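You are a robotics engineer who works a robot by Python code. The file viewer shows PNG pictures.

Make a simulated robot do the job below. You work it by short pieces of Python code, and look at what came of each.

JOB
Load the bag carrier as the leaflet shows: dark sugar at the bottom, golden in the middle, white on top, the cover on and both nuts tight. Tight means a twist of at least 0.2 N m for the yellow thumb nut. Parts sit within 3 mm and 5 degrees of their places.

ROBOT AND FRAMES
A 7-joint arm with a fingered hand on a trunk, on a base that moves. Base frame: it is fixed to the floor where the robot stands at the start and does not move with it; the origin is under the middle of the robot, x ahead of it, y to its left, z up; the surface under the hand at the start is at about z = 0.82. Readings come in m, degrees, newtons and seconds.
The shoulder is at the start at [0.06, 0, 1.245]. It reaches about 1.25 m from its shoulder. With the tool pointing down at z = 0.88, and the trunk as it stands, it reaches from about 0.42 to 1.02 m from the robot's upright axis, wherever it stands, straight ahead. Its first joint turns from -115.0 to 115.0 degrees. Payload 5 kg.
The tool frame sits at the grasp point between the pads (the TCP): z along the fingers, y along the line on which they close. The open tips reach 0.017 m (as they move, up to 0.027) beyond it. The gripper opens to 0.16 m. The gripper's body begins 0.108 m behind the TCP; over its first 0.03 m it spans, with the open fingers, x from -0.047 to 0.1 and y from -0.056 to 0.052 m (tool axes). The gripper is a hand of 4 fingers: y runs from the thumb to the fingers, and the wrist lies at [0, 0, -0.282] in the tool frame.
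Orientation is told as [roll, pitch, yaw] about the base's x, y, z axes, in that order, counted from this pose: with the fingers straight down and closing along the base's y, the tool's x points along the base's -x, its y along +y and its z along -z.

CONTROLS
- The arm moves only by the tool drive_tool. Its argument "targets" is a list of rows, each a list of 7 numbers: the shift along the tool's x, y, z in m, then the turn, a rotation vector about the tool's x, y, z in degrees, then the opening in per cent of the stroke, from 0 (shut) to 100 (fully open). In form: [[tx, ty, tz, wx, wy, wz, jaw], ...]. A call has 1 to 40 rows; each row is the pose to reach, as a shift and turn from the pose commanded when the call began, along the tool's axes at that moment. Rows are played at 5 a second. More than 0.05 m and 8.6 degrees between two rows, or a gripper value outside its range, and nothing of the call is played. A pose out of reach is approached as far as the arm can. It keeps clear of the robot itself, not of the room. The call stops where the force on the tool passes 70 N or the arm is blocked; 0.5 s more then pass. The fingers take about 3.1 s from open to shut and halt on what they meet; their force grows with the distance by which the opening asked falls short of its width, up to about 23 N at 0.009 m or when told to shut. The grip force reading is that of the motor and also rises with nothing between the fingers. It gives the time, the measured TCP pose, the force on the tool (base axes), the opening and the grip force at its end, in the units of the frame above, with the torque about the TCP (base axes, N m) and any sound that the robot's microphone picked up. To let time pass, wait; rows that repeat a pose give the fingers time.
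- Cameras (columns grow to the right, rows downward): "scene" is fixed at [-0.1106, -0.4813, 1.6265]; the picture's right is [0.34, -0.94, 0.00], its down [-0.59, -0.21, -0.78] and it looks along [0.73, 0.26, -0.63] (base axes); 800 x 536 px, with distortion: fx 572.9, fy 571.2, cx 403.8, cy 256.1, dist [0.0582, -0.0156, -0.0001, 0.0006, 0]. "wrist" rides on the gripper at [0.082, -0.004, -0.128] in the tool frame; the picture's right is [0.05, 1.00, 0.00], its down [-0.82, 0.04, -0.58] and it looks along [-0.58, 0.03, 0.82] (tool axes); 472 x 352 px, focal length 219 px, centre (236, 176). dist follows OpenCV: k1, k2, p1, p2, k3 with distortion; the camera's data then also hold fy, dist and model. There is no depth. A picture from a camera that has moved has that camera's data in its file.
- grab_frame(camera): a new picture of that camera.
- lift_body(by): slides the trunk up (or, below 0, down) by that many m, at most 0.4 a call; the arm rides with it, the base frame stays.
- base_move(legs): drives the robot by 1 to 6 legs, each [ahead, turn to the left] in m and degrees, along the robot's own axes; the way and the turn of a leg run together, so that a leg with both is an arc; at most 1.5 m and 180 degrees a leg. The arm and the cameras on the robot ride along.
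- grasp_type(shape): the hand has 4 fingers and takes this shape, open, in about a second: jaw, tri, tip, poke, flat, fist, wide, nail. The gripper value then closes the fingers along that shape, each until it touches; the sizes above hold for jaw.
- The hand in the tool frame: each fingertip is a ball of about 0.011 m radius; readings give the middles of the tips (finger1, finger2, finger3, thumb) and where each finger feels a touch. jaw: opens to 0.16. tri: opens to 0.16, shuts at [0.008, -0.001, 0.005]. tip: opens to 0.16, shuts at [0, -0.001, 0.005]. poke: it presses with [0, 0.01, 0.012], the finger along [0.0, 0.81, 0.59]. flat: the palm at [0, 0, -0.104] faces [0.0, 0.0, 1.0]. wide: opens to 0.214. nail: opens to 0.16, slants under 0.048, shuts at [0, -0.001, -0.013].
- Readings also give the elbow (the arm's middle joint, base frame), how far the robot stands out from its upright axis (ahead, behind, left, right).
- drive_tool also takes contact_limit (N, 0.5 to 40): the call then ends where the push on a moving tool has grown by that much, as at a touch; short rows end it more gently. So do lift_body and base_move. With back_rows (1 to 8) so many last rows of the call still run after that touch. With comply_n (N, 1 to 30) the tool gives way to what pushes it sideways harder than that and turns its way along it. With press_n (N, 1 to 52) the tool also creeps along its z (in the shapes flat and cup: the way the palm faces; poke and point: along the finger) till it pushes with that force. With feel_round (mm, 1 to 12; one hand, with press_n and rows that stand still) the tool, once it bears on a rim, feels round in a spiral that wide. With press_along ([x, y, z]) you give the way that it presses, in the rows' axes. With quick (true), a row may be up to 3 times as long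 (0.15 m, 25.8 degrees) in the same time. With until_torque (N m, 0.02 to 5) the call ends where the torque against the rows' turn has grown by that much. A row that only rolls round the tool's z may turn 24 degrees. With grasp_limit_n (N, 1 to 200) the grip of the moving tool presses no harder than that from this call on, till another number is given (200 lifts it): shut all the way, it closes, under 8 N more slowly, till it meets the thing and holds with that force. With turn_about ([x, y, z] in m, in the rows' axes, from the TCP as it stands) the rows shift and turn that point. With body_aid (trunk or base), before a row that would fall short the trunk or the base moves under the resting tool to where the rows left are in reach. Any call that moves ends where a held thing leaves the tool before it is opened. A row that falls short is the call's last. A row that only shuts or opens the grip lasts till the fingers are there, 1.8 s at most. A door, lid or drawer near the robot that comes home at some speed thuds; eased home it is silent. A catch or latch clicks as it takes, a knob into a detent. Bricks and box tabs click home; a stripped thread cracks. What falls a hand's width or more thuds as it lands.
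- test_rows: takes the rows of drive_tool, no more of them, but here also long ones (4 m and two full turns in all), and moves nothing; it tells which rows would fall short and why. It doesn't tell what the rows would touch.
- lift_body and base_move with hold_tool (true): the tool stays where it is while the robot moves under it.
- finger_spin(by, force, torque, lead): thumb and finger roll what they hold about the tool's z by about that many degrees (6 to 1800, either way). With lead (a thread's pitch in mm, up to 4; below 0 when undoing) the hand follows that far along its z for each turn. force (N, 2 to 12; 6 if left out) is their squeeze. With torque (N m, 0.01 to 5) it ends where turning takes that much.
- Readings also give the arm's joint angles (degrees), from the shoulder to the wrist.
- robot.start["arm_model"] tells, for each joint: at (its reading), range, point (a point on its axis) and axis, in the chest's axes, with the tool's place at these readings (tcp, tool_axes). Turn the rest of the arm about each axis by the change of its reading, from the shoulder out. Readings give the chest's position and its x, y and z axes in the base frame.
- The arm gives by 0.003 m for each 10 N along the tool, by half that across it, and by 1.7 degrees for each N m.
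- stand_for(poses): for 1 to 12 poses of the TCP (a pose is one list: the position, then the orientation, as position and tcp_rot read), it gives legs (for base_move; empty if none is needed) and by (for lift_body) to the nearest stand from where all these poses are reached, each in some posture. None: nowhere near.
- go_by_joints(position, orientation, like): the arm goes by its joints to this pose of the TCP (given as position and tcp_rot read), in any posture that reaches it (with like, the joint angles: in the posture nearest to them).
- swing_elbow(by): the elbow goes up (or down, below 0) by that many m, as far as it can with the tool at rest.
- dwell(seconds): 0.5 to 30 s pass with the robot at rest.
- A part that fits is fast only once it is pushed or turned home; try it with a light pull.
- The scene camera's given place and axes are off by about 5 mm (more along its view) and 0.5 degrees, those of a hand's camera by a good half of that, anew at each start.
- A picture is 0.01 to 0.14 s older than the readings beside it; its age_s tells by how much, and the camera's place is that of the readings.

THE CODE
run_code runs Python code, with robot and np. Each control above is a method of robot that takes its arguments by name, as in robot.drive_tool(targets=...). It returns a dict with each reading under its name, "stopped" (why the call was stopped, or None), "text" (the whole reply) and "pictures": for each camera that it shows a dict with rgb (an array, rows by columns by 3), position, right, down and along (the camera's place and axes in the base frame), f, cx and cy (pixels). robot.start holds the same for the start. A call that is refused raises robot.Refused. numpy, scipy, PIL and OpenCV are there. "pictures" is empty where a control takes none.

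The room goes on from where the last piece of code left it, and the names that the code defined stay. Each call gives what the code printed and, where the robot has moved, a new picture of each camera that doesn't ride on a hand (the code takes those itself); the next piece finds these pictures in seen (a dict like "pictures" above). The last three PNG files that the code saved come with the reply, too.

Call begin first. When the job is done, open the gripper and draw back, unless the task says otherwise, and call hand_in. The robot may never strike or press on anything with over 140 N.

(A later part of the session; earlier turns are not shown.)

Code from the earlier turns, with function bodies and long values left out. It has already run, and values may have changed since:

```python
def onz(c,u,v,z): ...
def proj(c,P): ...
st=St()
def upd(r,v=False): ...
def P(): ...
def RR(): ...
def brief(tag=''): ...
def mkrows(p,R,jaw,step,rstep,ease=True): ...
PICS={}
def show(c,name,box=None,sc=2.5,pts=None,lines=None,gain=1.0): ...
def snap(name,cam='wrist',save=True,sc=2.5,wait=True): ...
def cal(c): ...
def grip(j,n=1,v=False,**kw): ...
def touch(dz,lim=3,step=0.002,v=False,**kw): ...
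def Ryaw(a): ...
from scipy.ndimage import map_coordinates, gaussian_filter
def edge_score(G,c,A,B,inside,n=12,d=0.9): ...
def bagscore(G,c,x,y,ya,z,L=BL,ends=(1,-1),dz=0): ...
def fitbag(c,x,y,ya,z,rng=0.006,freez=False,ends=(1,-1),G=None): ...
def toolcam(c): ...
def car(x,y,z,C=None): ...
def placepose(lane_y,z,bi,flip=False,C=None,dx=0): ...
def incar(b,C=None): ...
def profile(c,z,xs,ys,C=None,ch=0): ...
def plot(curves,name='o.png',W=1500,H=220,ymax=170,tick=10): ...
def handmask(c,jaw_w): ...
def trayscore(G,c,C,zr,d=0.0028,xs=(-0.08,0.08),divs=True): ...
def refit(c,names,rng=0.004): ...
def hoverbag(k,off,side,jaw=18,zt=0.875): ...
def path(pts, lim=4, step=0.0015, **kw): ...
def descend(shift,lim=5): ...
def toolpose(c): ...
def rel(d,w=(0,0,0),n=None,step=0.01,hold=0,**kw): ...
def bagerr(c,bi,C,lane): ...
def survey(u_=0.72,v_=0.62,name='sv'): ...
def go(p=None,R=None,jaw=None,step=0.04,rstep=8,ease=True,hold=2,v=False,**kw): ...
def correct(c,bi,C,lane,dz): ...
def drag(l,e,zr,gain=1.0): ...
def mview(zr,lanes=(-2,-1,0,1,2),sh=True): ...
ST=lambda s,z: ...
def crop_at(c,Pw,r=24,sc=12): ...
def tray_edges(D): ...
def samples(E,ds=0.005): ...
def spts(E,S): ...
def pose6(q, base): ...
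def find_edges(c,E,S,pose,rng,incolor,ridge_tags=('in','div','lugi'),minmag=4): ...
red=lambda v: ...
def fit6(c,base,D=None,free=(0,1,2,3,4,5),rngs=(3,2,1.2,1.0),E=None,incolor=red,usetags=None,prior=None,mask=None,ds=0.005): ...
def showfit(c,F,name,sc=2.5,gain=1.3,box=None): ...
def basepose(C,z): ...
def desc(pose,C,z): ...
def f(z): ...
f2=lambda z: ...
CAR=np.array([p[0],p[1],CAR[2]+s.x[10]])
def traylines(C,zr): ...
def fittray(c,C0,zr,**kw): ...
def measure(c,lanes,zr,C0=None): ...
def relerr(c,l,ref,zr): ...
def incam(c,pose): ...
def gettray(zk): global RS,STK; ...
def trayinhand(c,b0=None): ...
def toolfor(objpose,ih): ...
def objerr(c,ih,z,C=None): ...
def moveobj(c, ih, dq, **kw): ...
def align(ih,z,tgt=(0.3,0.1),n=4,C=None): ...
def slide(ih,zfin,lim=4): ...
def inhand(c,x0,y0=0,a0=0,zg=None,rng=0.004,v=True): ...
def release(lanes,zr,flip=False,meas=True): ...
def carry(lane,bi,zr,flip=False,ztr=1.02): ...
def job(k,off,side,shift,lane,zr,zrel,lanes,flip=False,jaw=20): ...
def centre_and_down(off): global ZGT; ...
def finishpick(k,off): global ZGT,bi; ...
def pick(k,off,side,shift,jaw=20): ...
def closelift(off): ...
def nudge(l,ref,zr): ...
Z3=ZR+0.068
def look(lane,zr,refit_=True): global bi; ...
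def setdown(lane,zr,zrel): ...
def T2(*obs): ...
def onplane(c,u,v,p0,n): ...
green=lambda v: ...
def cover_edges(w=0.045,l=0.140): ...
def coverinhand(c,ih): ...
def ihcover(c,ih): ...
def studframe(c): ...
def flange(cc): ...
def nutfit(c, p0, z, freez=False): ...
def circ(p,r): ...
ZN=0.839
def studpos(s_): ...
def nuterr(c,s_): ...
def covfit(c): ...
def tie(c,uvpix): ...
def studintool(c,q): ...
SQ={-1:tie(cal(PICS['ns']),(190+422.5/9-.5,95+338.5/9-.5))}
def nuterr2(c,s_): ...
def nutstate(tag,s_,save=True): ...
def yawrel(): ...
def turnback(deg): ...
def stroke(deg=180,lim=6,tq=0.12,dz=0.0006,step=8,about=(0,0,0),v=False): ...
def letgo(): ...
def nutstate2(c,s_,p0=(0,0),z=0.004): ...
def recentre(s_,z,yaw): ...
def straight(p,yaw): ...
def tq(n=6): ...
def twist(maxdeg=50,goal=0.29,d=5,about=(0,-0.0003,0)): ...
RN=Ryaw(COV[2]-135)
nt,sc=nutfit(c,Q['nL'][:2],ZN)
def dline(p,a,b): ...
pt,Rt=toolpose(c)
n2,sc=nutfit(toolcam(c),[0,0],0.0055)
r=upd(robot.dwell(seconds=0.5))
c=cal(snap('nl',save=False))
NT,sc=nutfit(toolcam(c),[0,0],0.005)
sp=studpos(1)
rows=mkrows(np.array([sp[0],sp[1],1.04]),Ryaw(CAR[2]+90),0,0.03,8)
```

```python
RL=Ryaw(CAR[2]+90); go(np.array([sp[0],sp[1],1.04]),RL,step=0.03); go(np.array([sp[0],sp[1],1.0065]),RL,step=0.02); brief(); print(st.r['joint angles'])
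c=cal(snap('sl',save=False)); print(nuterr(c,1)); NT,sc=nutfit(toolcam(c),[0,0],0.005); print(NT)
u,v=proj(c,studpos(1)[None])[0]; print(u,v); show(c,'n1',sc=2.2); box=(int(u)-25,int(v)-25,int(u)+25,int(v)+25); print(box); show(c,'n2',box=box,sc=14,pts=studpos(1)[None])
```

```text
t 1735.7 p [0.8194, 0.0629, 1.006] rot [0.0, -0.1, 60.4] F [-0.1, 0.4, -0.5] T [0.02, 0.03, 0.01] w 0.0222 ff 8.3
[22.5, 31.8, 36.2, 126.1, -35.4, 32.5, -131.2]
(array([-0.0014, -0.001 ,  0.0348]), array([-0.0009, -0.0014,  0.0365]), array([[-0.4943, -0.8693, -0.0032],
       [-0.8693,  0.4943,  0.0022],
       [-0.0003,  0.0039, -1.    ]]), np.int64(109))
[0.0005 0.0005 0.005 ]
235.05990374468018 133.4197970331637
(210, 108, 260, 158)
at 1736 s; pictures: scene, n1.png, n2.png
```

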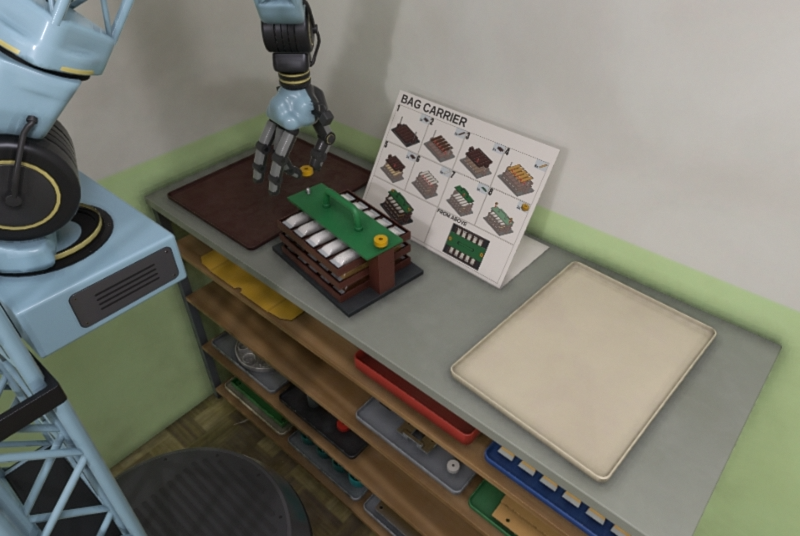

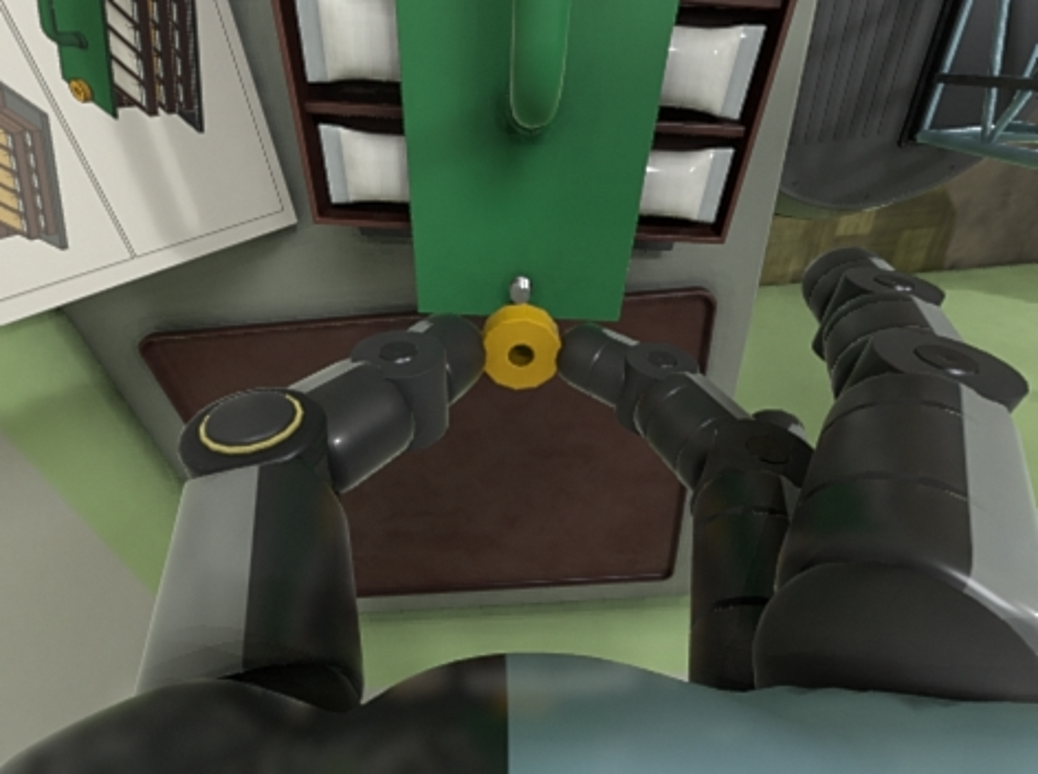

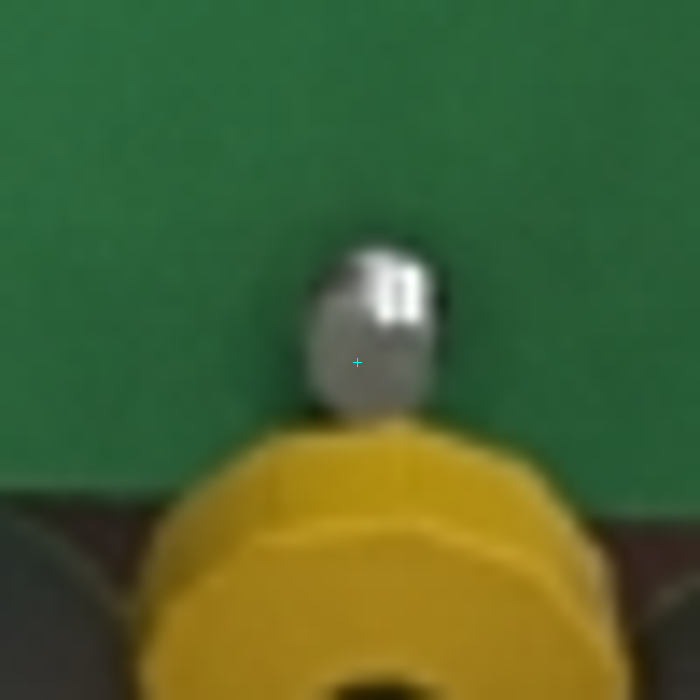

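```python
SQ[1]=tie(c,(236.0,133.4)); print(SQ)
def trayfit(c): return fit6(c,basepose(CAR,Z3),rngs=(3,2,1.5,1.0),prior=[2,2,0.7,0.1,0.1,0.3])
Ft=trayfit(c); STQ=onz(incam(c,Ft['pose']),236.0,133.4,0.033); print('stud in tray frame',STQ*1000,desc(Ft['pose'],CAR,Z3))
def err3(c):
    F=trayfit(c); p_,R_=F['pose']; pt,Rt=toolpose(c); s=Rt.T@(p_+R_@STQ-pt); nt,_=nutfit(toolcam(c),NT[:2],0.005); return s-[nt[0],nt[1],0.0195]
e3=err3(c); e2=nuterr2(c,1); print(e3*1000,e2*1000)
rel([(e3[0]+e2[0])/2,(e3[1]+e2[1])/2,0.030],step=0.005,hold=1); brief()
c=cal(snap('sl2',save=False)); e3=err3(c); e2=nuterr2(c,1); print(e3*1000,e2*1000); show(c,'n1',box=(150,90,330,230),sc=5)
```

```text
stud in cover frame [  0.4201 123.238   13.    ] [-0.93 -0.41  3.19  0.    0.   -0.11] 137 0.12274580665770855
{-1: array([ 0.0001, -0.1249,  0.013 ]), 1: array([0.0004, 0.1232, 0.013 ])}
stud in tray frame [  0.2872 122.3145  33.    ] [-0.71  1.4   1.91  0.01 -0.05 -0.06]
[-0.6614 -0.3765 34.7954] [-0.7764 -0.3707 35.0514]
 t 1737.9 p [0.8196, 0.0636, 0.9757] rot [0.2, 0.1, 60.5] F [-0.5, -0.3, 0.4] T [-0.01, 0.02, -0.03] w 0.0222 ff 8.0
[ 0.3475 -0.1844  5.2611] [-0.4025 -0.141   5.3069]
at 1738 s; pictures: scene, n1.png
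```

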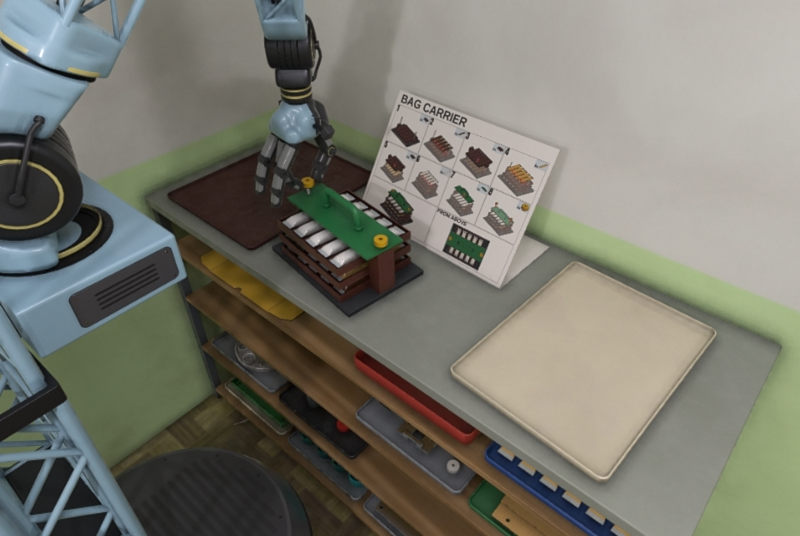

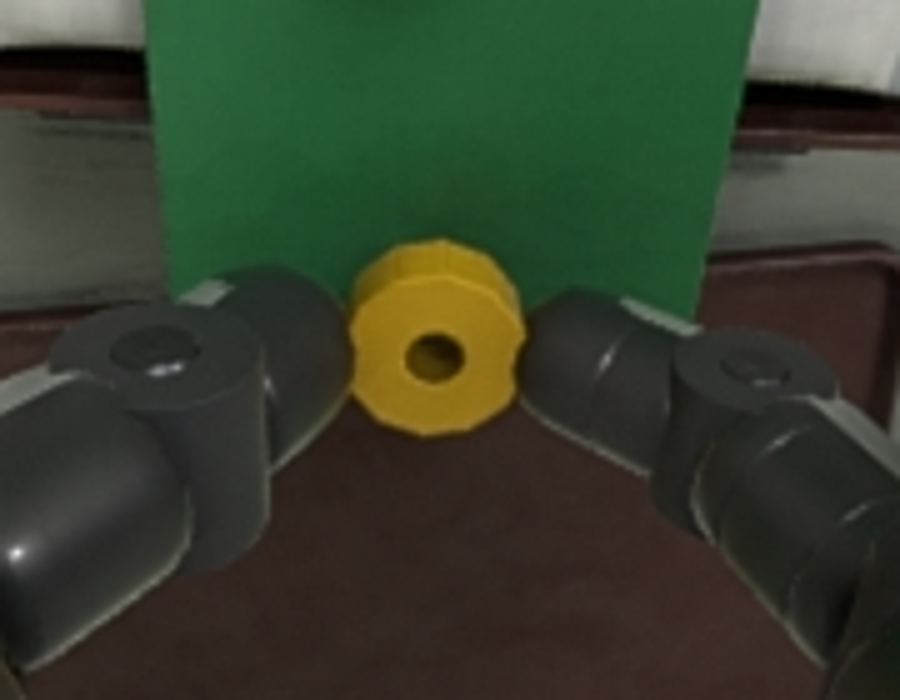

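```python
rel([-0.0002,-0.00015,0.002]); r=touch(0.011,2,0.0006); print(r['stopped']); r=upd(robot.dwell(seconds=0.6)); brief(); print(r['mean force'],r.get('touch'))
c=cal(snap('sl2',save=False)); e3=err3(c); e2=nuterr2(c,1); print(e3*1000,e2*1000); show(c,'n1',box=(150,90,330,230),sc=5)
```

```text
stopped in row 7: the force on the tool changed by as much as was asked; the commanded pose now lies on the row's line, as far along as the tool got
 t 1741.5 p [0.8221, 0.0635, 0.9721] rot [0.1, 0.1, 60.5] F [-0.4, -0.5, 1.3] T [-0.02, 0.03, -0.04] w 0.0238 ff 7.8
[0.04, 0.13, 0.87] [None, [0.0002, 0.013, 0.0045], None, [0.0018, -0.0137, 0.0039]]
[1.4887 1.4757 0.4752] [1.4466 1.5754 0.4401]
at 1742 s; pictures: scene, n1.png
```

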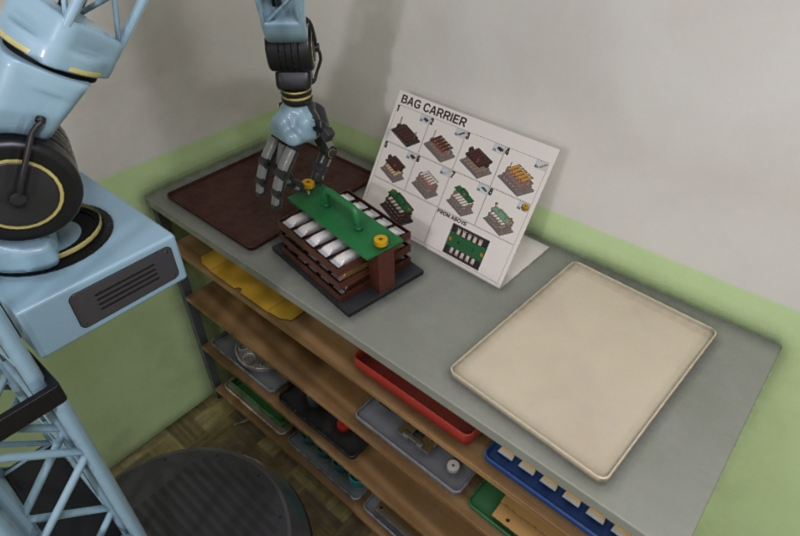

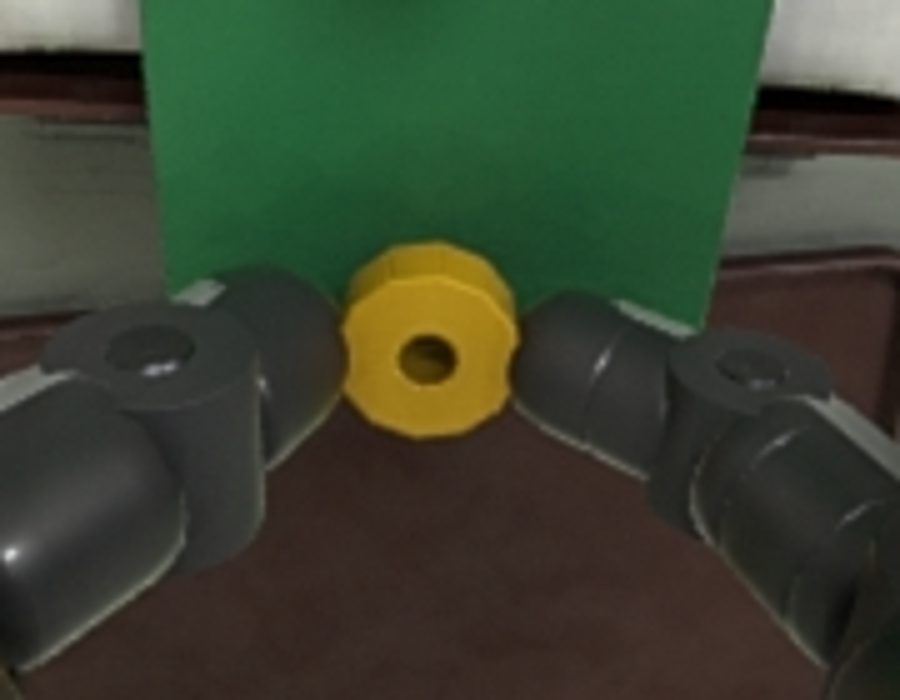

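```python
rel([0,0,-0.0012]); rel([0.0017,0.0014,0],hold=1)
c=cal(snap('sl2',save=False)); e3=err3(c); e2=nuterr2(c,1); print(e3*1000,e2*1000)
e=(e3+e2)/2+[0.0004,0,0]
if np.linalg.norm(e[:2])>0.0006: rel([e[0],e[1],0],hold=1)
r=touch(0.010,2,0.0006); print(r['stopped']); r=upd(robot.dwell(seconds=0.6)); brief(); print(r['mean force'],r.get('touch'))
c=cal(snap('sl2',save=False)); e3=err3(c); e2=nuterr2(c,1); print(e3*1000,e2*1000); show(c,'n1',box=(150,90,330,230),sc=5)
```

```text
[-1.412  -0.8679  1.2596] [-2.8217 -0.8504  1.3503]
stopped in row 15: the force on the tool changed by as much as was asked; the commanded pose now lies on the row's line, as far along as the tool got
 t 1748.6 p [0.8211, 0.0637, 0.9664] rot [0.2, 0.1, 60.5] F [-0.6, -0.5, 0.9] T [0.01, -0.02, 0.03] w 0.0219 ff 8.2
[-0.61, -0.35, 0.93] [None, [-0.0009, 0.0137, 0.0058], None, [0.0014, -0.0132, 0.0031]]
[ 4.3297 -0.3932 -5.2761] [ 1.6902 -0.354  -5.3205]
at 1749 s; pictures: scene, n1.png
```

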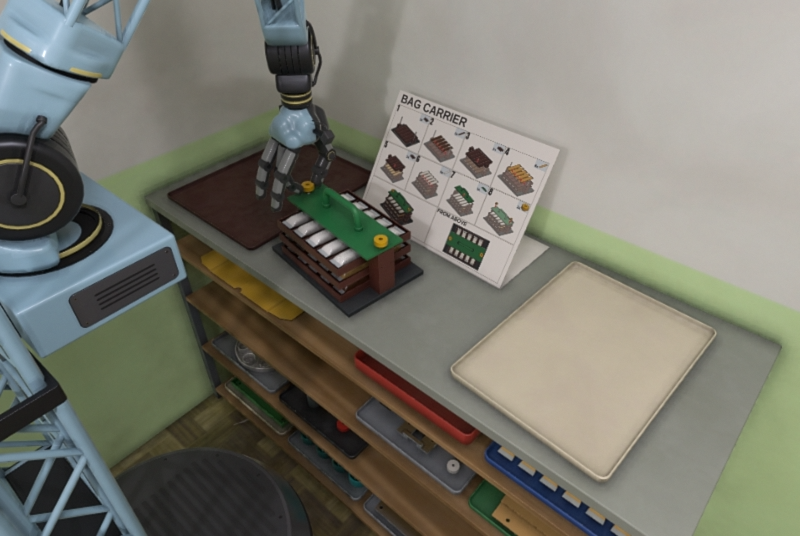

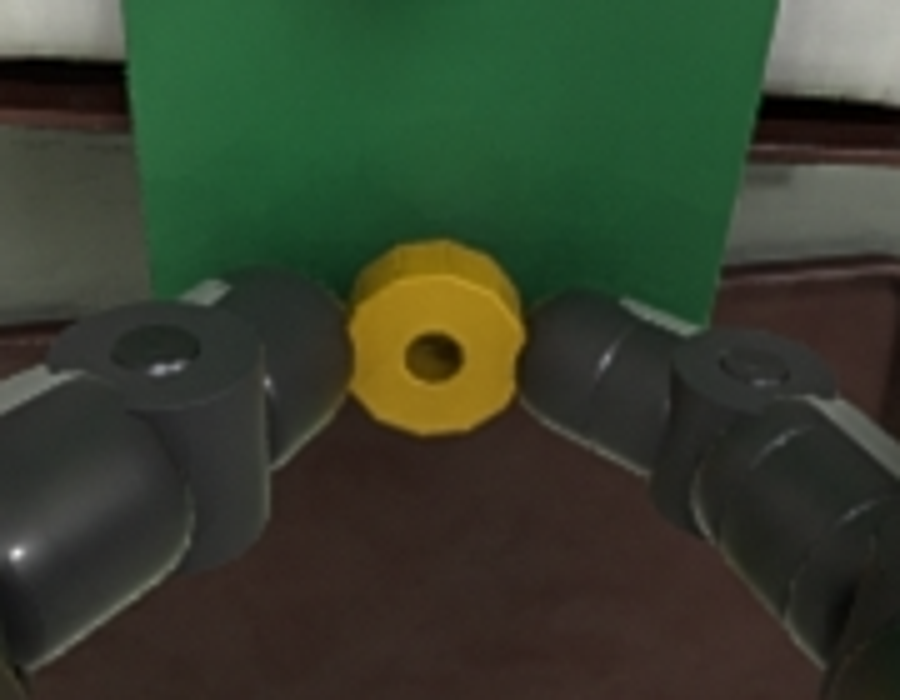

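```python
rel([0.0005,0,0.0002],hold=1)
r,a=stroke(lim=6,tq=0.08,dz=0.0009,step=6,about=(0.0005,0.0003,0.01),v=True)
letgo(); rel([0,0,-0.0005]); turnback(a); brief()
c=cal(snap('nn',save=False)); nutstate2(c,1); show(c,'n1',box=(150,90,330,230),sc=5)
```

```text
gripped w 0.0232 ff 6.2 F [0.47, 2.45, 0.16] T [0.04, -0.01, 0.01]
time_s: 1757.6
position: [0.819, 0.0624, 0.9649]
tcp_rot: [0.2, 0.2, -119.4]
wrist_force: [-0.2, 0.7, 0.3]
wrist_torque: [0.0, 0.04, 0.0]
grip_width: 0.024
finger_force: 2.7
shape: tip
fingertips: [[0.0299, 0.0963, 0.0037], [-0.0007, 0.022, 0.0054], [-0.0295, 0.096, 0.0045], [0.0002, -0.0245, 0.0039]]
touch: [-, [0.0009, 0.014, 0.0056], -, [0.0023, -0.0138, 0.0046]]
joint angles: [-18.4, 31.7, -11.9, 126.6, 16.6, 22.8, 1.2]
elbow: [0.6198, 0.1539, 1.6537]
joints allow a turn about the tool's z of: [220.0, -250.0]
trunk travel left (down, up): [-0.607, 0.383]
robot x, y, heading: [0.2656, 0.198, -21.3]
stands out: [0.679, 0.31, 0.35, 0.35]
chest position: [0.2644, 0.1989, 1.2528]
chest axes: [[0.9329, -0.3603, -0.0001], [0.3603, 0.9329, 0.0], [0.0001, 0.0, 1.0]]
 turned 179.9 stop None w 0.024 F [-0.2, 0.7, 0.3] T [0.0, 0.04, 0.0] z 0.9649 []
 t 1762.8 p [0.8187, 0.0633, 0.9647] rot [0.1, 0.0, 60.8] F [0.0, -1.2, -0.9] T [0.01, 0.01, 0.01] w 0.0364 ff 0.1
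stud [-1.4 -0.5 12.4] top [-1.4  0.4  3.6] free [-1.7  0.4  4.1] top over stud tip 8.8 8.3 tcp [0.8181 0.0629 0.9649] 211
at 1763 s; pictures: scene, n1.png
```

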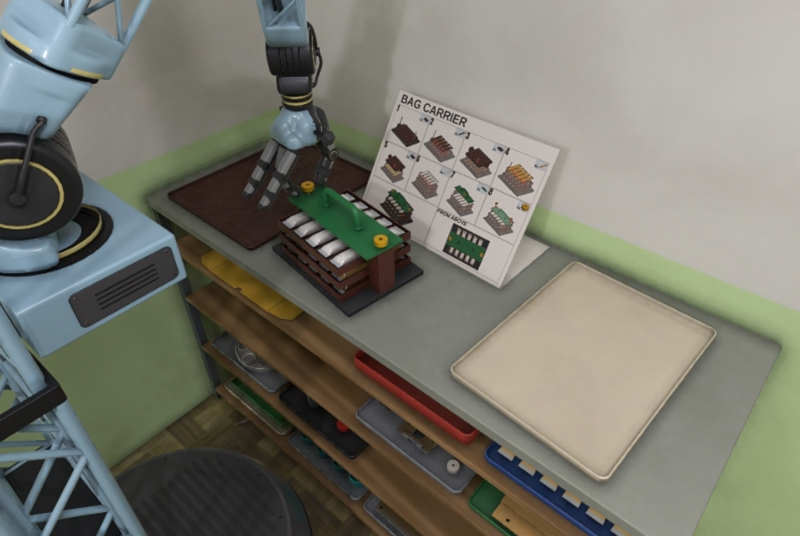

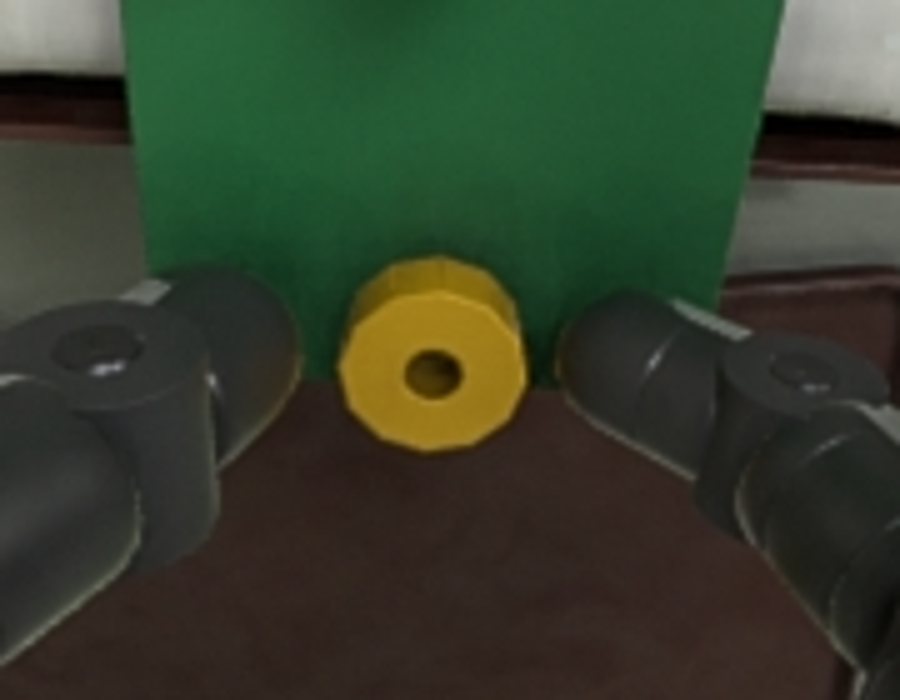

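```python
for k in range(4):
    recentre(1,0.9635-0.0003*k,90)
    r,a=stroke(dz=0.0005,tq=0.08,about=(0,-0.0005,0))
    if r['stopped']: break
    letgo(); rel([0,0,-0.0005]); turnback(a)
if not r['stopped']:
    c=cal(snap('nn',save=False)); nutstate2(c,1); show(c,'n1',box=(150,90,330,230),sc=5)
```

```text
stud [-1.5 -0.5 12.5] top [-1.5  0.4  3.6] free [-0.8  0.4  2.7] top over stud tip 8.8 9.8 tcp [0.8181 0.0628 0.9649] 218
 gripped w 0.0226 ff 5.9 F [0.29, 0.25, 0.13] T [0.01, 0.03, 0.03]
 turned 180.2 stop None w 0.0223 F [-0.8, -1.1, 0.1] T [0.01, -0.02, 0.02] z 0.9627 []
stud [ 0.8 -0.6 11.5] top [0.8 0.1 3.4] free [1.6 0.  2.1] top over stud tip 8.1 9.4 tcp [0.8196 0.064  0.964 ] 219
 gripped w 0.0218 ff 5.8 F [0.31, -0.46, 0.25] T [0.0, -0.03, -0.04]
 turned 180.2 stop None w 0.0221 F [-3.6, -2.5, 1.4] T [0.0, -0.03, 0.0] z 0.9615 []
stud [ 0.8 -0.1 10.3] top [0.8 0.6 2.8] free [1.6 0.6 1.6] top over stud tip 7.5 8.8 tcp [0.8212 0.0642 0.9617] 203
 gripped w 0.0203 ff 5.7 F [0.25, 0.15, 0.02] T [0.01, 0.03, 0.01]
 turned 180.4 stop None w 0.0193 F [-0.4, -1.4, -0.3] T [0.01, -0.03, 0.0] z 0.9632 []
stud [ 0.6 -0.7 12.1] top [0.6 0.1 5. ] free [1.2 0.1 3.9] top over stud tip 7.1 8.2 tcp [0.8202 0.0635 0.9638] 202
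 gripped w 0.0244 ff 6.1 F [-0.02, -0.37, -0.34] T [0.0, -0.01, 0.03]
 turned 180.2 stop None w 0.0226 F [-3.0, -2.3, 0.0] T [0.0, 0.05, 0.0] z 0.9632 []
stud [ 0.9 -0.2 12.1] top [0.9 0.6 5.8] free [1.9 0.6 4.2] top over stud tip 6.2 7.9 tcp [0.8204 0.0646 0.9638] 210
at 1818 s; pictures: scene, n1.png
```

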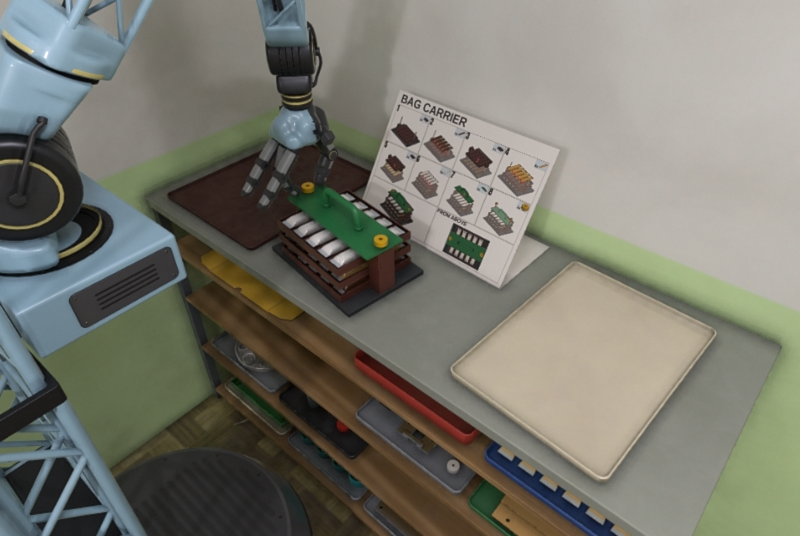

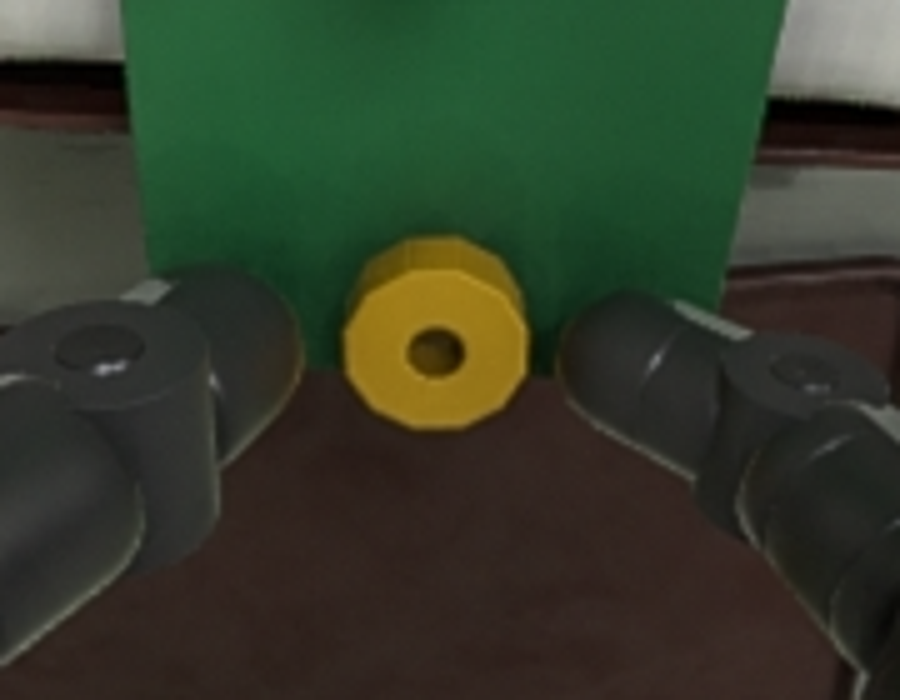

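```python
recentre(1,0.9635,90); grip(21,2); r=touch(0.006,2,0.0006); r=upd(robot.dwell(seconds=0.6)); brief(); print(r.get('touch'), r['mean force']); ZTL=P()[2]+0.0005; rel([0,0,-0.0006])
for k in range(6):
    r,a=stroke(dz=0.0,tq=0.07,about=(0,-0.0005,0))
    seated=bool(r['stopped']) or r['wrist_torque'][2]>0.07
    letgo(); rel([0,0,-0.0005]); turnback(a); recentre(1,ZTL,90)
    if seated: break
c=cal(snap('nn',save=False)); nutstate2(c,1); show(c,'n1',box=(150,90,330,230),sc=5); brief()
```

```text
stud [ 0.8 -0.2 12.1] top [0.8 0.6 5.9] free [1.9 0.6 4.1] top over stud tip 6.2 8.0 tcp [0.8203 0.0647 0.9639] 215
 t 1823.2 p [0.8201, 0.0654, 0.9609] rot [-0.2, -0.1, 60.5] F [-0.1, 0.1, 1.1] T [-0.03, -0.02, 0.03] w 0.034 ff 0.1
None [0.11, -0.08, 0.82]
 gripped w 0.0223 ff 6.1 F [0.77, -0.3, -0.07] T [0.02, 0.0, -0.01]
 turned 180.2 stop None w 0.0178 F [-0.3, 0.5, 1.1] T [-0.05, 0.01, -0.02] z 0.9611 []
stud [0.5 0.7 9.2] top [0.5 1.4 3.4] free [1.6 1.3 1.7] top over stud tip 5.7 7.5 tcp [0.8221 0.0637 0.9612] 218
 gripped w 0.0236 ff 6.0 F [-0.46, -0.18, -0.01] T [0.0, 0.02, 0.04]
 turned 180.2 stop None w 0.0246 F [0.4, -4.0, -0.5] T [-0.02, -0.05, 0.01] z 0.96 []
stud [ 0.7 -0.8 10.2] top [0.7 0.  5. ] free [ 1.6 -0.   3.5] top over stud tip 5.3 6.7 tcp [0.82   0.0653 0.9621] 207
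 gripped w 0.0233 ff 6.1 F [-1.04, 0.25, -0.17] T [0.0, 0.0, 0.03]
 turned 180.7 stop None w 0.0231 F [0.7, -2.5, -0.2] T [-0.03, -0.04, 0.09] z 0.9614 []
stud [ 0.9  0.1 10.5] top [0.9 0.7 5.8] free [1.6 0.7 4.6] top over stud tip 4.6 5.9 tcp [0.8201 0.0633 0.9615] 221
stud [ 1.  -1.3  9.4] top [ 1.  -0.5  4.6] free [ 1.1 -0.5  4.4] top over stud tip 4.8 5.0 tcp [0.8194 0.0643 0.962 ] 212
 t 1865.5 p [0.8201, 0.0649, 0.9609] rot [0.0, -0.3, 60.7] F [-0.3, 0.7, 0.0] T [0.0, -0.01, 0.02] w 0.0366 ff 0.0
at 1866 s; pictures: scene, n1.png
```

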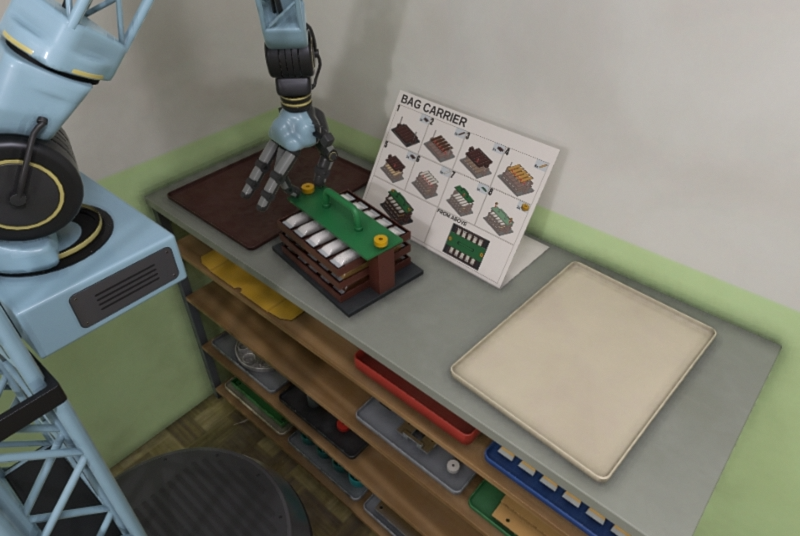

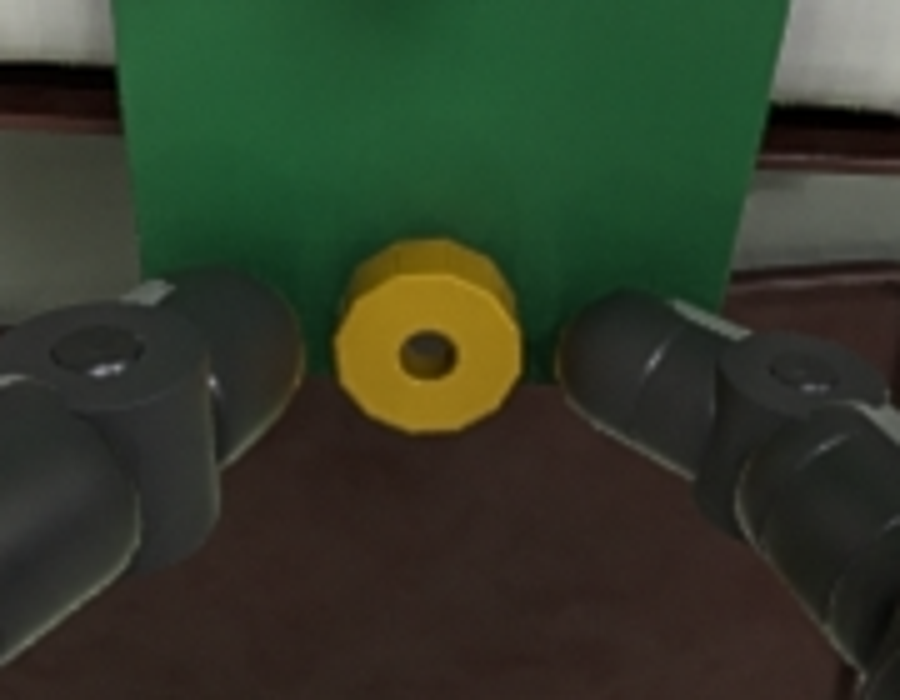

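```python
def nutang(c,z=0.005):
    tc=toolcam(c); n_,_=nutfit(tc,[0,0],z); im=c['rgb'].astype(float); Y=gaussian_filter(im[...,0]+im[...,1]-1.6*im[...,2]+0.8*(im[...,0]-im[...,1]),0.5)
    th=np.radians(np.r_[np.arange(120,241,2.)]); rr=np.arange(0.011,0.016,0.00005); re=[]
    for t in th:
        q=proj(tc,n_+np.c_[rr*np.cos(t),rr*np.sin(t),0*rr]); y=map_coordinates(Y,[q[:,1],q[:,0]],order=3); m=(y[:10].mean()+y[-10:].mean())/2
        re.append(rr[0]+0.00005*np.clip((y-y[-10:].mean())/(y[:10].mean()-y[-10:].mean()),0,1).sum())
    re=np.array(re); A=np.c_[np.cos(12*th),np.sin(12*th),np.ones_like(th),np.cos(th),np.sin(th),np.cos(2*th),np.sin(2*th)]; x=np.linalg.lstsq(A,re,rcond=None)[0]
    ph=np.degrees(np.arctan2(x[1],x[0]))/12   # clockwise (seen from above) in the tool frame
    Rt=toolpose(c)[1]; yaw=np.degrees(np.arctan2(-Rt[1,0],-Rt[0,0]))
    return round((ph-yaw)%30,1),round(ph%30,1),round(np.hypot(x[0],x[1])*1000,3)
def twist2(maxdeg=60,goal=0.28,d=5,about=(0,-0.0003,0)):
    y0=yawrel(); tot=0; best=0
    while tot<maxdeg:
        rows=[[0,0,0,0,0,d*(i+1)/3,0.] for i in range(3)]
        r=upd(robot.drive_tool(targets=rows,turn_about=list(about))); tot+=d; txt=r['text']; T=[]
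        for i in range(4): rr=upd(robot.dwell(seconds=0.5)); T.append(rr['wrist_torque']); txt+=rr['text']
        T=np.mean(T,0).round(3); c=cal(snap('tw',save=False,wait=False))
        extra={l.split(':')[0] for l in txt.split('\n')}-{'time_s','position','tcp_rot','wrist_force','mean force','wrist_torque','grip_width','finger_force','shape','fingertips','touch','joint angles','elbow','trunk travel left (down, up)','robot x, y, heading','stands out','chest position','chest axes',"joints allow a turn about the tool's z of"}
        print('turned',round((y0-yawrel())%360,1),'T',T,'F',rr['mean force'],'ff',rr['finger_force'],'facet',nutang(c),extra or '')
        if T[2]>=goal or r['stopped'] or (best>0.22 and T[2]<best-0.05): break
        best=max(best,T[2])
    return T
print(nutang(c),nutang(cal(PICS['rdone']),0.009)); print('free',tq())
r=grip(0,3,grasp_limit_n=21); r=upd(robot.dwell(seconds=0.6)); brief(); print(r.get('touch'),r['mean force'])
T=twist2(70)
c=PICS['tw']; show(c,'n2',sc=2.2)
```

```text
(np.float64(8.0), np.float64(8.6), np.float64(0.117)) (np.float64(21.5), np.float64(22.1), np.float64(0.113))
free [0.007 0.002 0.   ]
 t 1871.1 p [0.8198, 0.0651, 0.9603] rot [0.0, -0.2, 60.7] F [-1.5, 0.9, -0.2] T [0.02, 0.02, -0.01] w 0.0193 ff 21.0
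[None, [-0.0015, 0.0114, 0.0066], None, [0.0013, -0.014, 0.004]] [-1.62, 0.4, 0.19]
turned 5.0 T [0.028 0.02  0.032] F [2.63, 1.24, 0.14] ff 20.8 facet (np.float64(14.6), np.float64(10.3), np.float64(0.133)) 
turned 10.2 T [0.025 0.03  0.022] F [-0.21, 0.22, 0.15] ff 21.4 facet (np.float64(20.3), np.float64(10.8), np.float64(0.13)) 
turned 15.1 T [0.023 0.03  0.038] F [-0.48, 0.05, -2.47] ff 21.5 facet (np.float64(24.9), np.float64(10.5), np.float64(0.128)) 
turned 20.0 T [0.032 0.    0.053] F [2.32, 0.73, -2.3] ff 21.0 facet (np.float64(29.4), np.float64(10.1), np.float64(0.127)) 
turned 25.0 T [0.05  0.01  0.045] F [2.78, 1.48, -0.67] ff 21.1 facet (np.float64(4.8), np.float64(10.5), np.float64(0.131)) 
turned 30.0 T [0.052 0.015 0.038] F [3.44, 1.2, -0.21] ff 20.9 facet (np.float64(9.5), np.float64(10.1), np.float64(0.141)) 
turned 34.8 T [0.045 0.035 0.053] F [1.46, -0.03, 0.09] ff 20.5 facet (np.float64(14.4), np.float64(10.2), np.float64(0.15)) 
turned 39.9 T [ 0.065 -0.     0.055] F [2.03, -0.24, -2.08] ff 20.8 facet (np.float64(18.2), np.float64(9.1), np.float64(0.153)) 
turned 45.2 T [ 0.058 -0.002  0.085] F [3.56, -0.1, -0.15] ff 20.9 facet (np.float64(23.0), np.float64(8.5), np.float64(0.134)) 
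turned 49.9 T [ 0.058 -0.005  0.068] F [3.12, 0.78, 0.7] ff 21.4 facet (np.float64(28.3), np.float64(9.0), np.float64(0.134)) 
turned 54.9 T [0.06  0.015 0.082] F [0.63, -0.45, -0.04] ff 21.0 facet (np.float64(3.5), np.float64(9.1), np.float64(0.122)) 
turned 59.8 T [ 0.035 -0.01   0.098] F [2.75, -1.79, 0.17] ff 20.6 facet (np.float64(7.9), np.float64(8.7), np.float64(0.151)) 
turned 64.7 T [ 0.048 -0.025  0.098] F [1.85, 0.11, -0.28] ff 21.0 facet (np.float64(12.1), np.float64(7.8), np.float64(0.145)) 
turned 69.8 T [ 0.06  -0.022  0.135] F [3.88, -1.0, 0.03] ff 21.2 facet (np.float64(15.9), np.float64(6.9), np.float64(0.124))
at 1913 s; pictures: scene, n2.png
```

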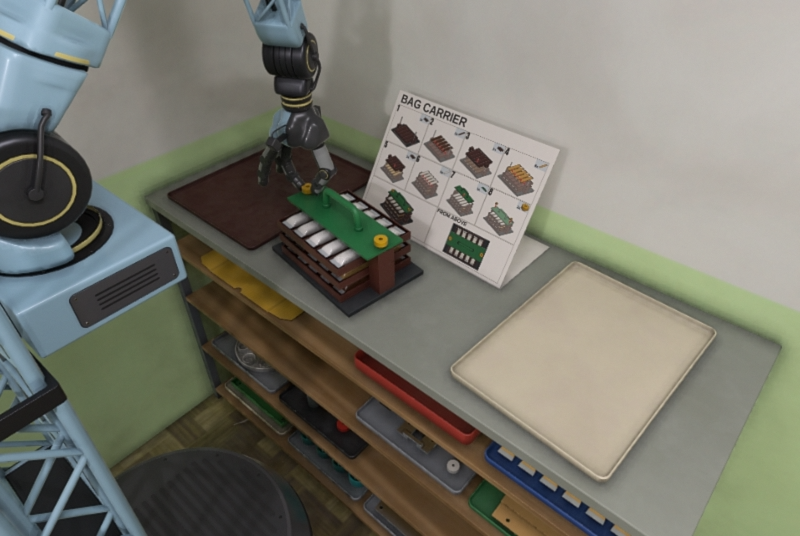

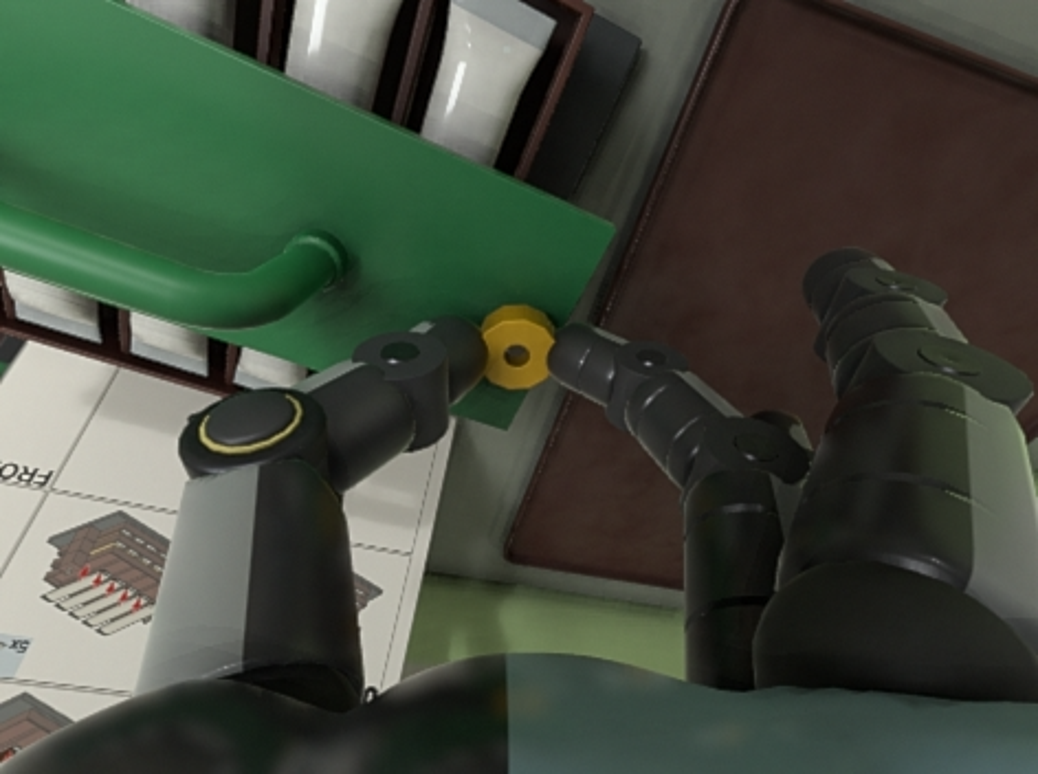

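```python
letgo(); rel([0,0,-0.0008]); turnback((90-yawrel())%360); recentre(1,0.9612,90); c=cal(snap('nn',save=False)); print(nutang(c))
r=grip(0,3,grasp_limit_n=22); r=upd(robot.dwell(seconds=0.6)); brief(); print(r.get('touch'),r['mean force'])
T=twist2(80,0.29)
c=PICS['tw']; show(c,'n2',sc=2.2)
```

```text
stud [ 1.2 -1.2 10.1] top [ 1.2 -0.3  5.4] free [ 1.8 -0.4  4.4] top over stud tip 4.7 5.7 tcp [0.8209 0.0649 0.9627] 213
(np.float64(16.9), np.float64(17.3), np.float64(0.126))
 t 1921.6 p [0.8195, 0.0644, 0.9598] rot [0.1, 0.0, 60.4] F [0.7, 0.0, 0.1] T [0.04, 0.06, -0.04] w 0.02 ff 22.1
[None, [0.0004, 0.0119, 0.0058], None, [-0.0011, -0.0146, 0.0035]] [0.24, -0.16, 0.14]
turned 4.7 T [0.008 0.015 0.125] F [-0.17, -0.39, -0.24] ff 22.4 facet (np.float64(16.9), np.float64(12.5), np.float64(0.119)) 
turned 9.7 T [0.015 0.017 0.138] F [-0.12, 0.6, 0.09] ff 22.4 facet (np.float64(21.4), np.float64(12.0), np.float64(0.131)) 
turned 14.9 T [-0.005  0.022  0.145] F [-1.23, -0.59, 0.11] ff 21.5 facet (np.float64(26.7), np.float64(12.1), np.float64(0.127)) 
turned 19.5 T [-0.015  0.025  0.18 ] F [-0.25, -0.11, -0.17] ff 21.9 facet (np.float64(0.4), np.float64(11.3), np.float64(0.142)) 
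turned 24.7 T [0.015 0.028 0.165] F [-0.51, -0.68, 0.11] ff 22.1 facet (np.float64(5.1), np.float64(10.8), np.float64(0.125)) 
turned 29.6 T [0.015 0.025 0.168] F [0.37, -0.46, 0.16] ff 22.0 facet (np.float64(9.7), np.float64(10.6), np.float64(0.142)) 
turned 34.7 T [0.05  0.042 0.18 ] F [-0.29, -0.22, -0.04] ff 21.6 facet (np.float64(14.7), np.float64(10.4), np.float64(0.116)) 
turned 39.8 T [0.068 0.045 0.212] F [2.48, 0.09, -0.09] ff 22.4 facet (np.float64(19.0), np.float64(9.6), np.float64(0.132)) 
turned 44.2 T [0.045 0.018 0.232] F [3.27, -2.28, -0.88] ff 22.1 facet (np.float64(22.1), np.float64(8.2), np.float64(0.109)) 
turned 49.5 T [0.012 0.01  0.245] F [1.34, -2.39, -0.01] ff 22.3 facet (np.float64(27.6), np.float64(8.4), np.float64(0.125)) 
turned 54.4 T [0.    0.    0.268] F [3.49, -2.83, -0.13] ff 22.5 facet (np.float64(1.2), np.float64(7.1), np.float64(0.123)) 
turned 59.6 T [0.015 0.015 0.302] F [1.38, -3.08, -0.27] ff 21.4 facet (np.float64(5.6), np.float64(6.3), np.float64(0.12))
at 1957 s; pictures: scene, n2.png
```

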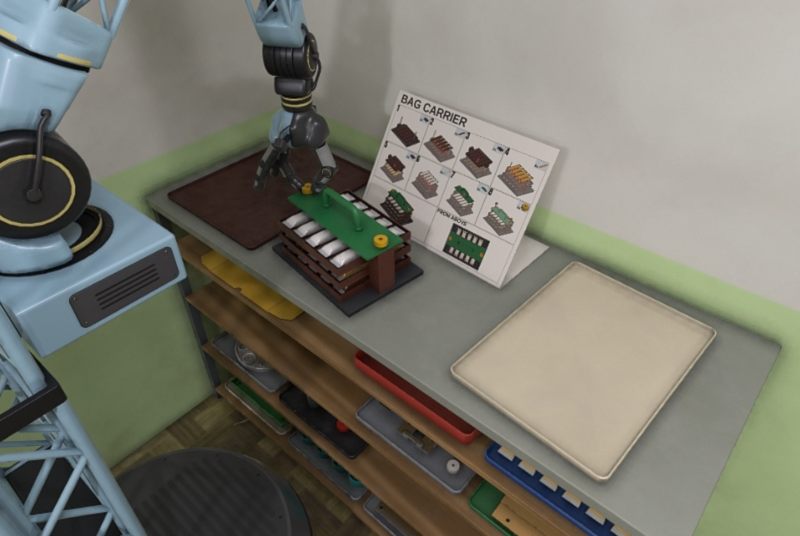

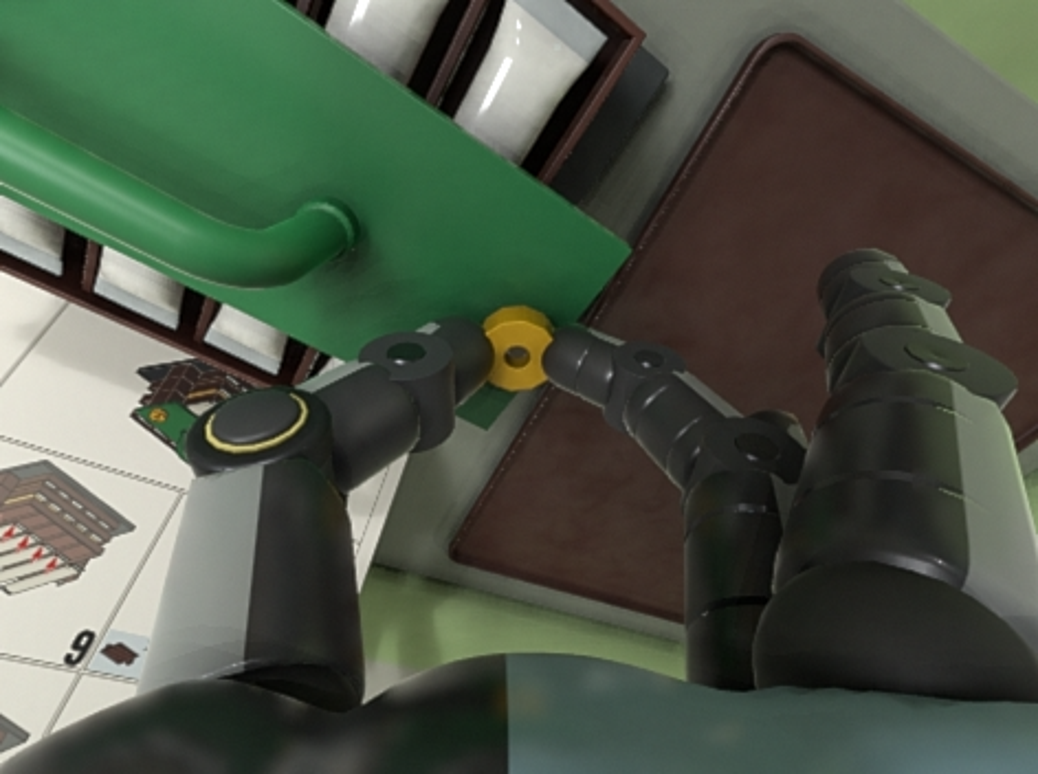

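```python
letgo(); rel([0,0,-0.002]); turnback((90-yawrel())%360); c=cal(snap('ldone',save=False)); print(nutang(c,0.008)); nutstate2(c,1,z=0.007)
go(P()+[0,0,0.09]); sr=studpos(-1)
go(np.array([0.76,-0.045,1.06]),Ryaw(CAR[2]),step=0.03); go(np.array([sr[0],sr[1],1.05]),Ryaw(CAR[2]-90),step=0.03); go(np.array([sr[0],sr[1],0.978]),step=0.02); brief()
recentre(-1,0.966,-90); recentre(-1,0.9630,-90); grip(21,2); r=touch(0.005,2,0.0006); r=upd(robot.dwell(seconds=0.6)); brief(); print(r.get('touch'), r['mean force']); rel([0,0,-0.0004])
c=cal(snap('nn',save=False)); nutstate2(c,-1); print(nutang(c)); show(c,'n1',box=(150,90,330,230),sc=5)
```

```text
(np.float64(5.4), np.float64(5.9), np.float64(0.112))
stud [ 0.7 -1.5 11.1] top [ 0.7 -0.4  6.4] free [ 1.2 -0.4  5.7] top over stud tip 4.7 5.4 tcp [0.8199 0.0644 0.9634] 220
 t 1973.3 p [0.6968, -0.1519, 0.9781] rot [-0.5, -0.2, -119.2] F [0.8, 0.4, -0.7] T [-0.02, -0.02, 0.0] w 0.0377 ff 0.1
stud [ 0.5  1.9 26.9] top [ 0.5  5.5 -3.7] free [-9.1  7.  11.9] top over stud tip 30.6 15.1 tcp [ 0.6954 -0.1523  0.9782] 33
stud [ 0.3 -4.  14.5] top [ 0.3 -4.8  9.5] free [-0.9 -4.7 11.5] top over stud tip 4.9 3.0 tcp [ 0.7018 -0.1548  0.9652] 157
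 t 1979.5 p [0.6982, -0.153, 0.9589] rot [-0.4, 0.1, -119.7] F [0.0, 1.1, 5.9] T [0.05, 0.07, -0.02] w 0.0349 ff 0.1
[None, [0.0, 0.0254, 0.0177], None, [-0.0009, -0.0326, 0.0191]] [-0.21, -0.09, 9.21]
stud [0.9 0.4 8.5] top [ 0.9 -0.6  3.5] free [ 0.4 -0.6  4.3] top over stud tip 5.0 4.1 tcp [ 0.6978 -0.1541  0.959 ] 188
(np.float64(21.7), np.float64(22.0), np.float64(0.114))
at 1980 s; pictures: scene, n1.png
```

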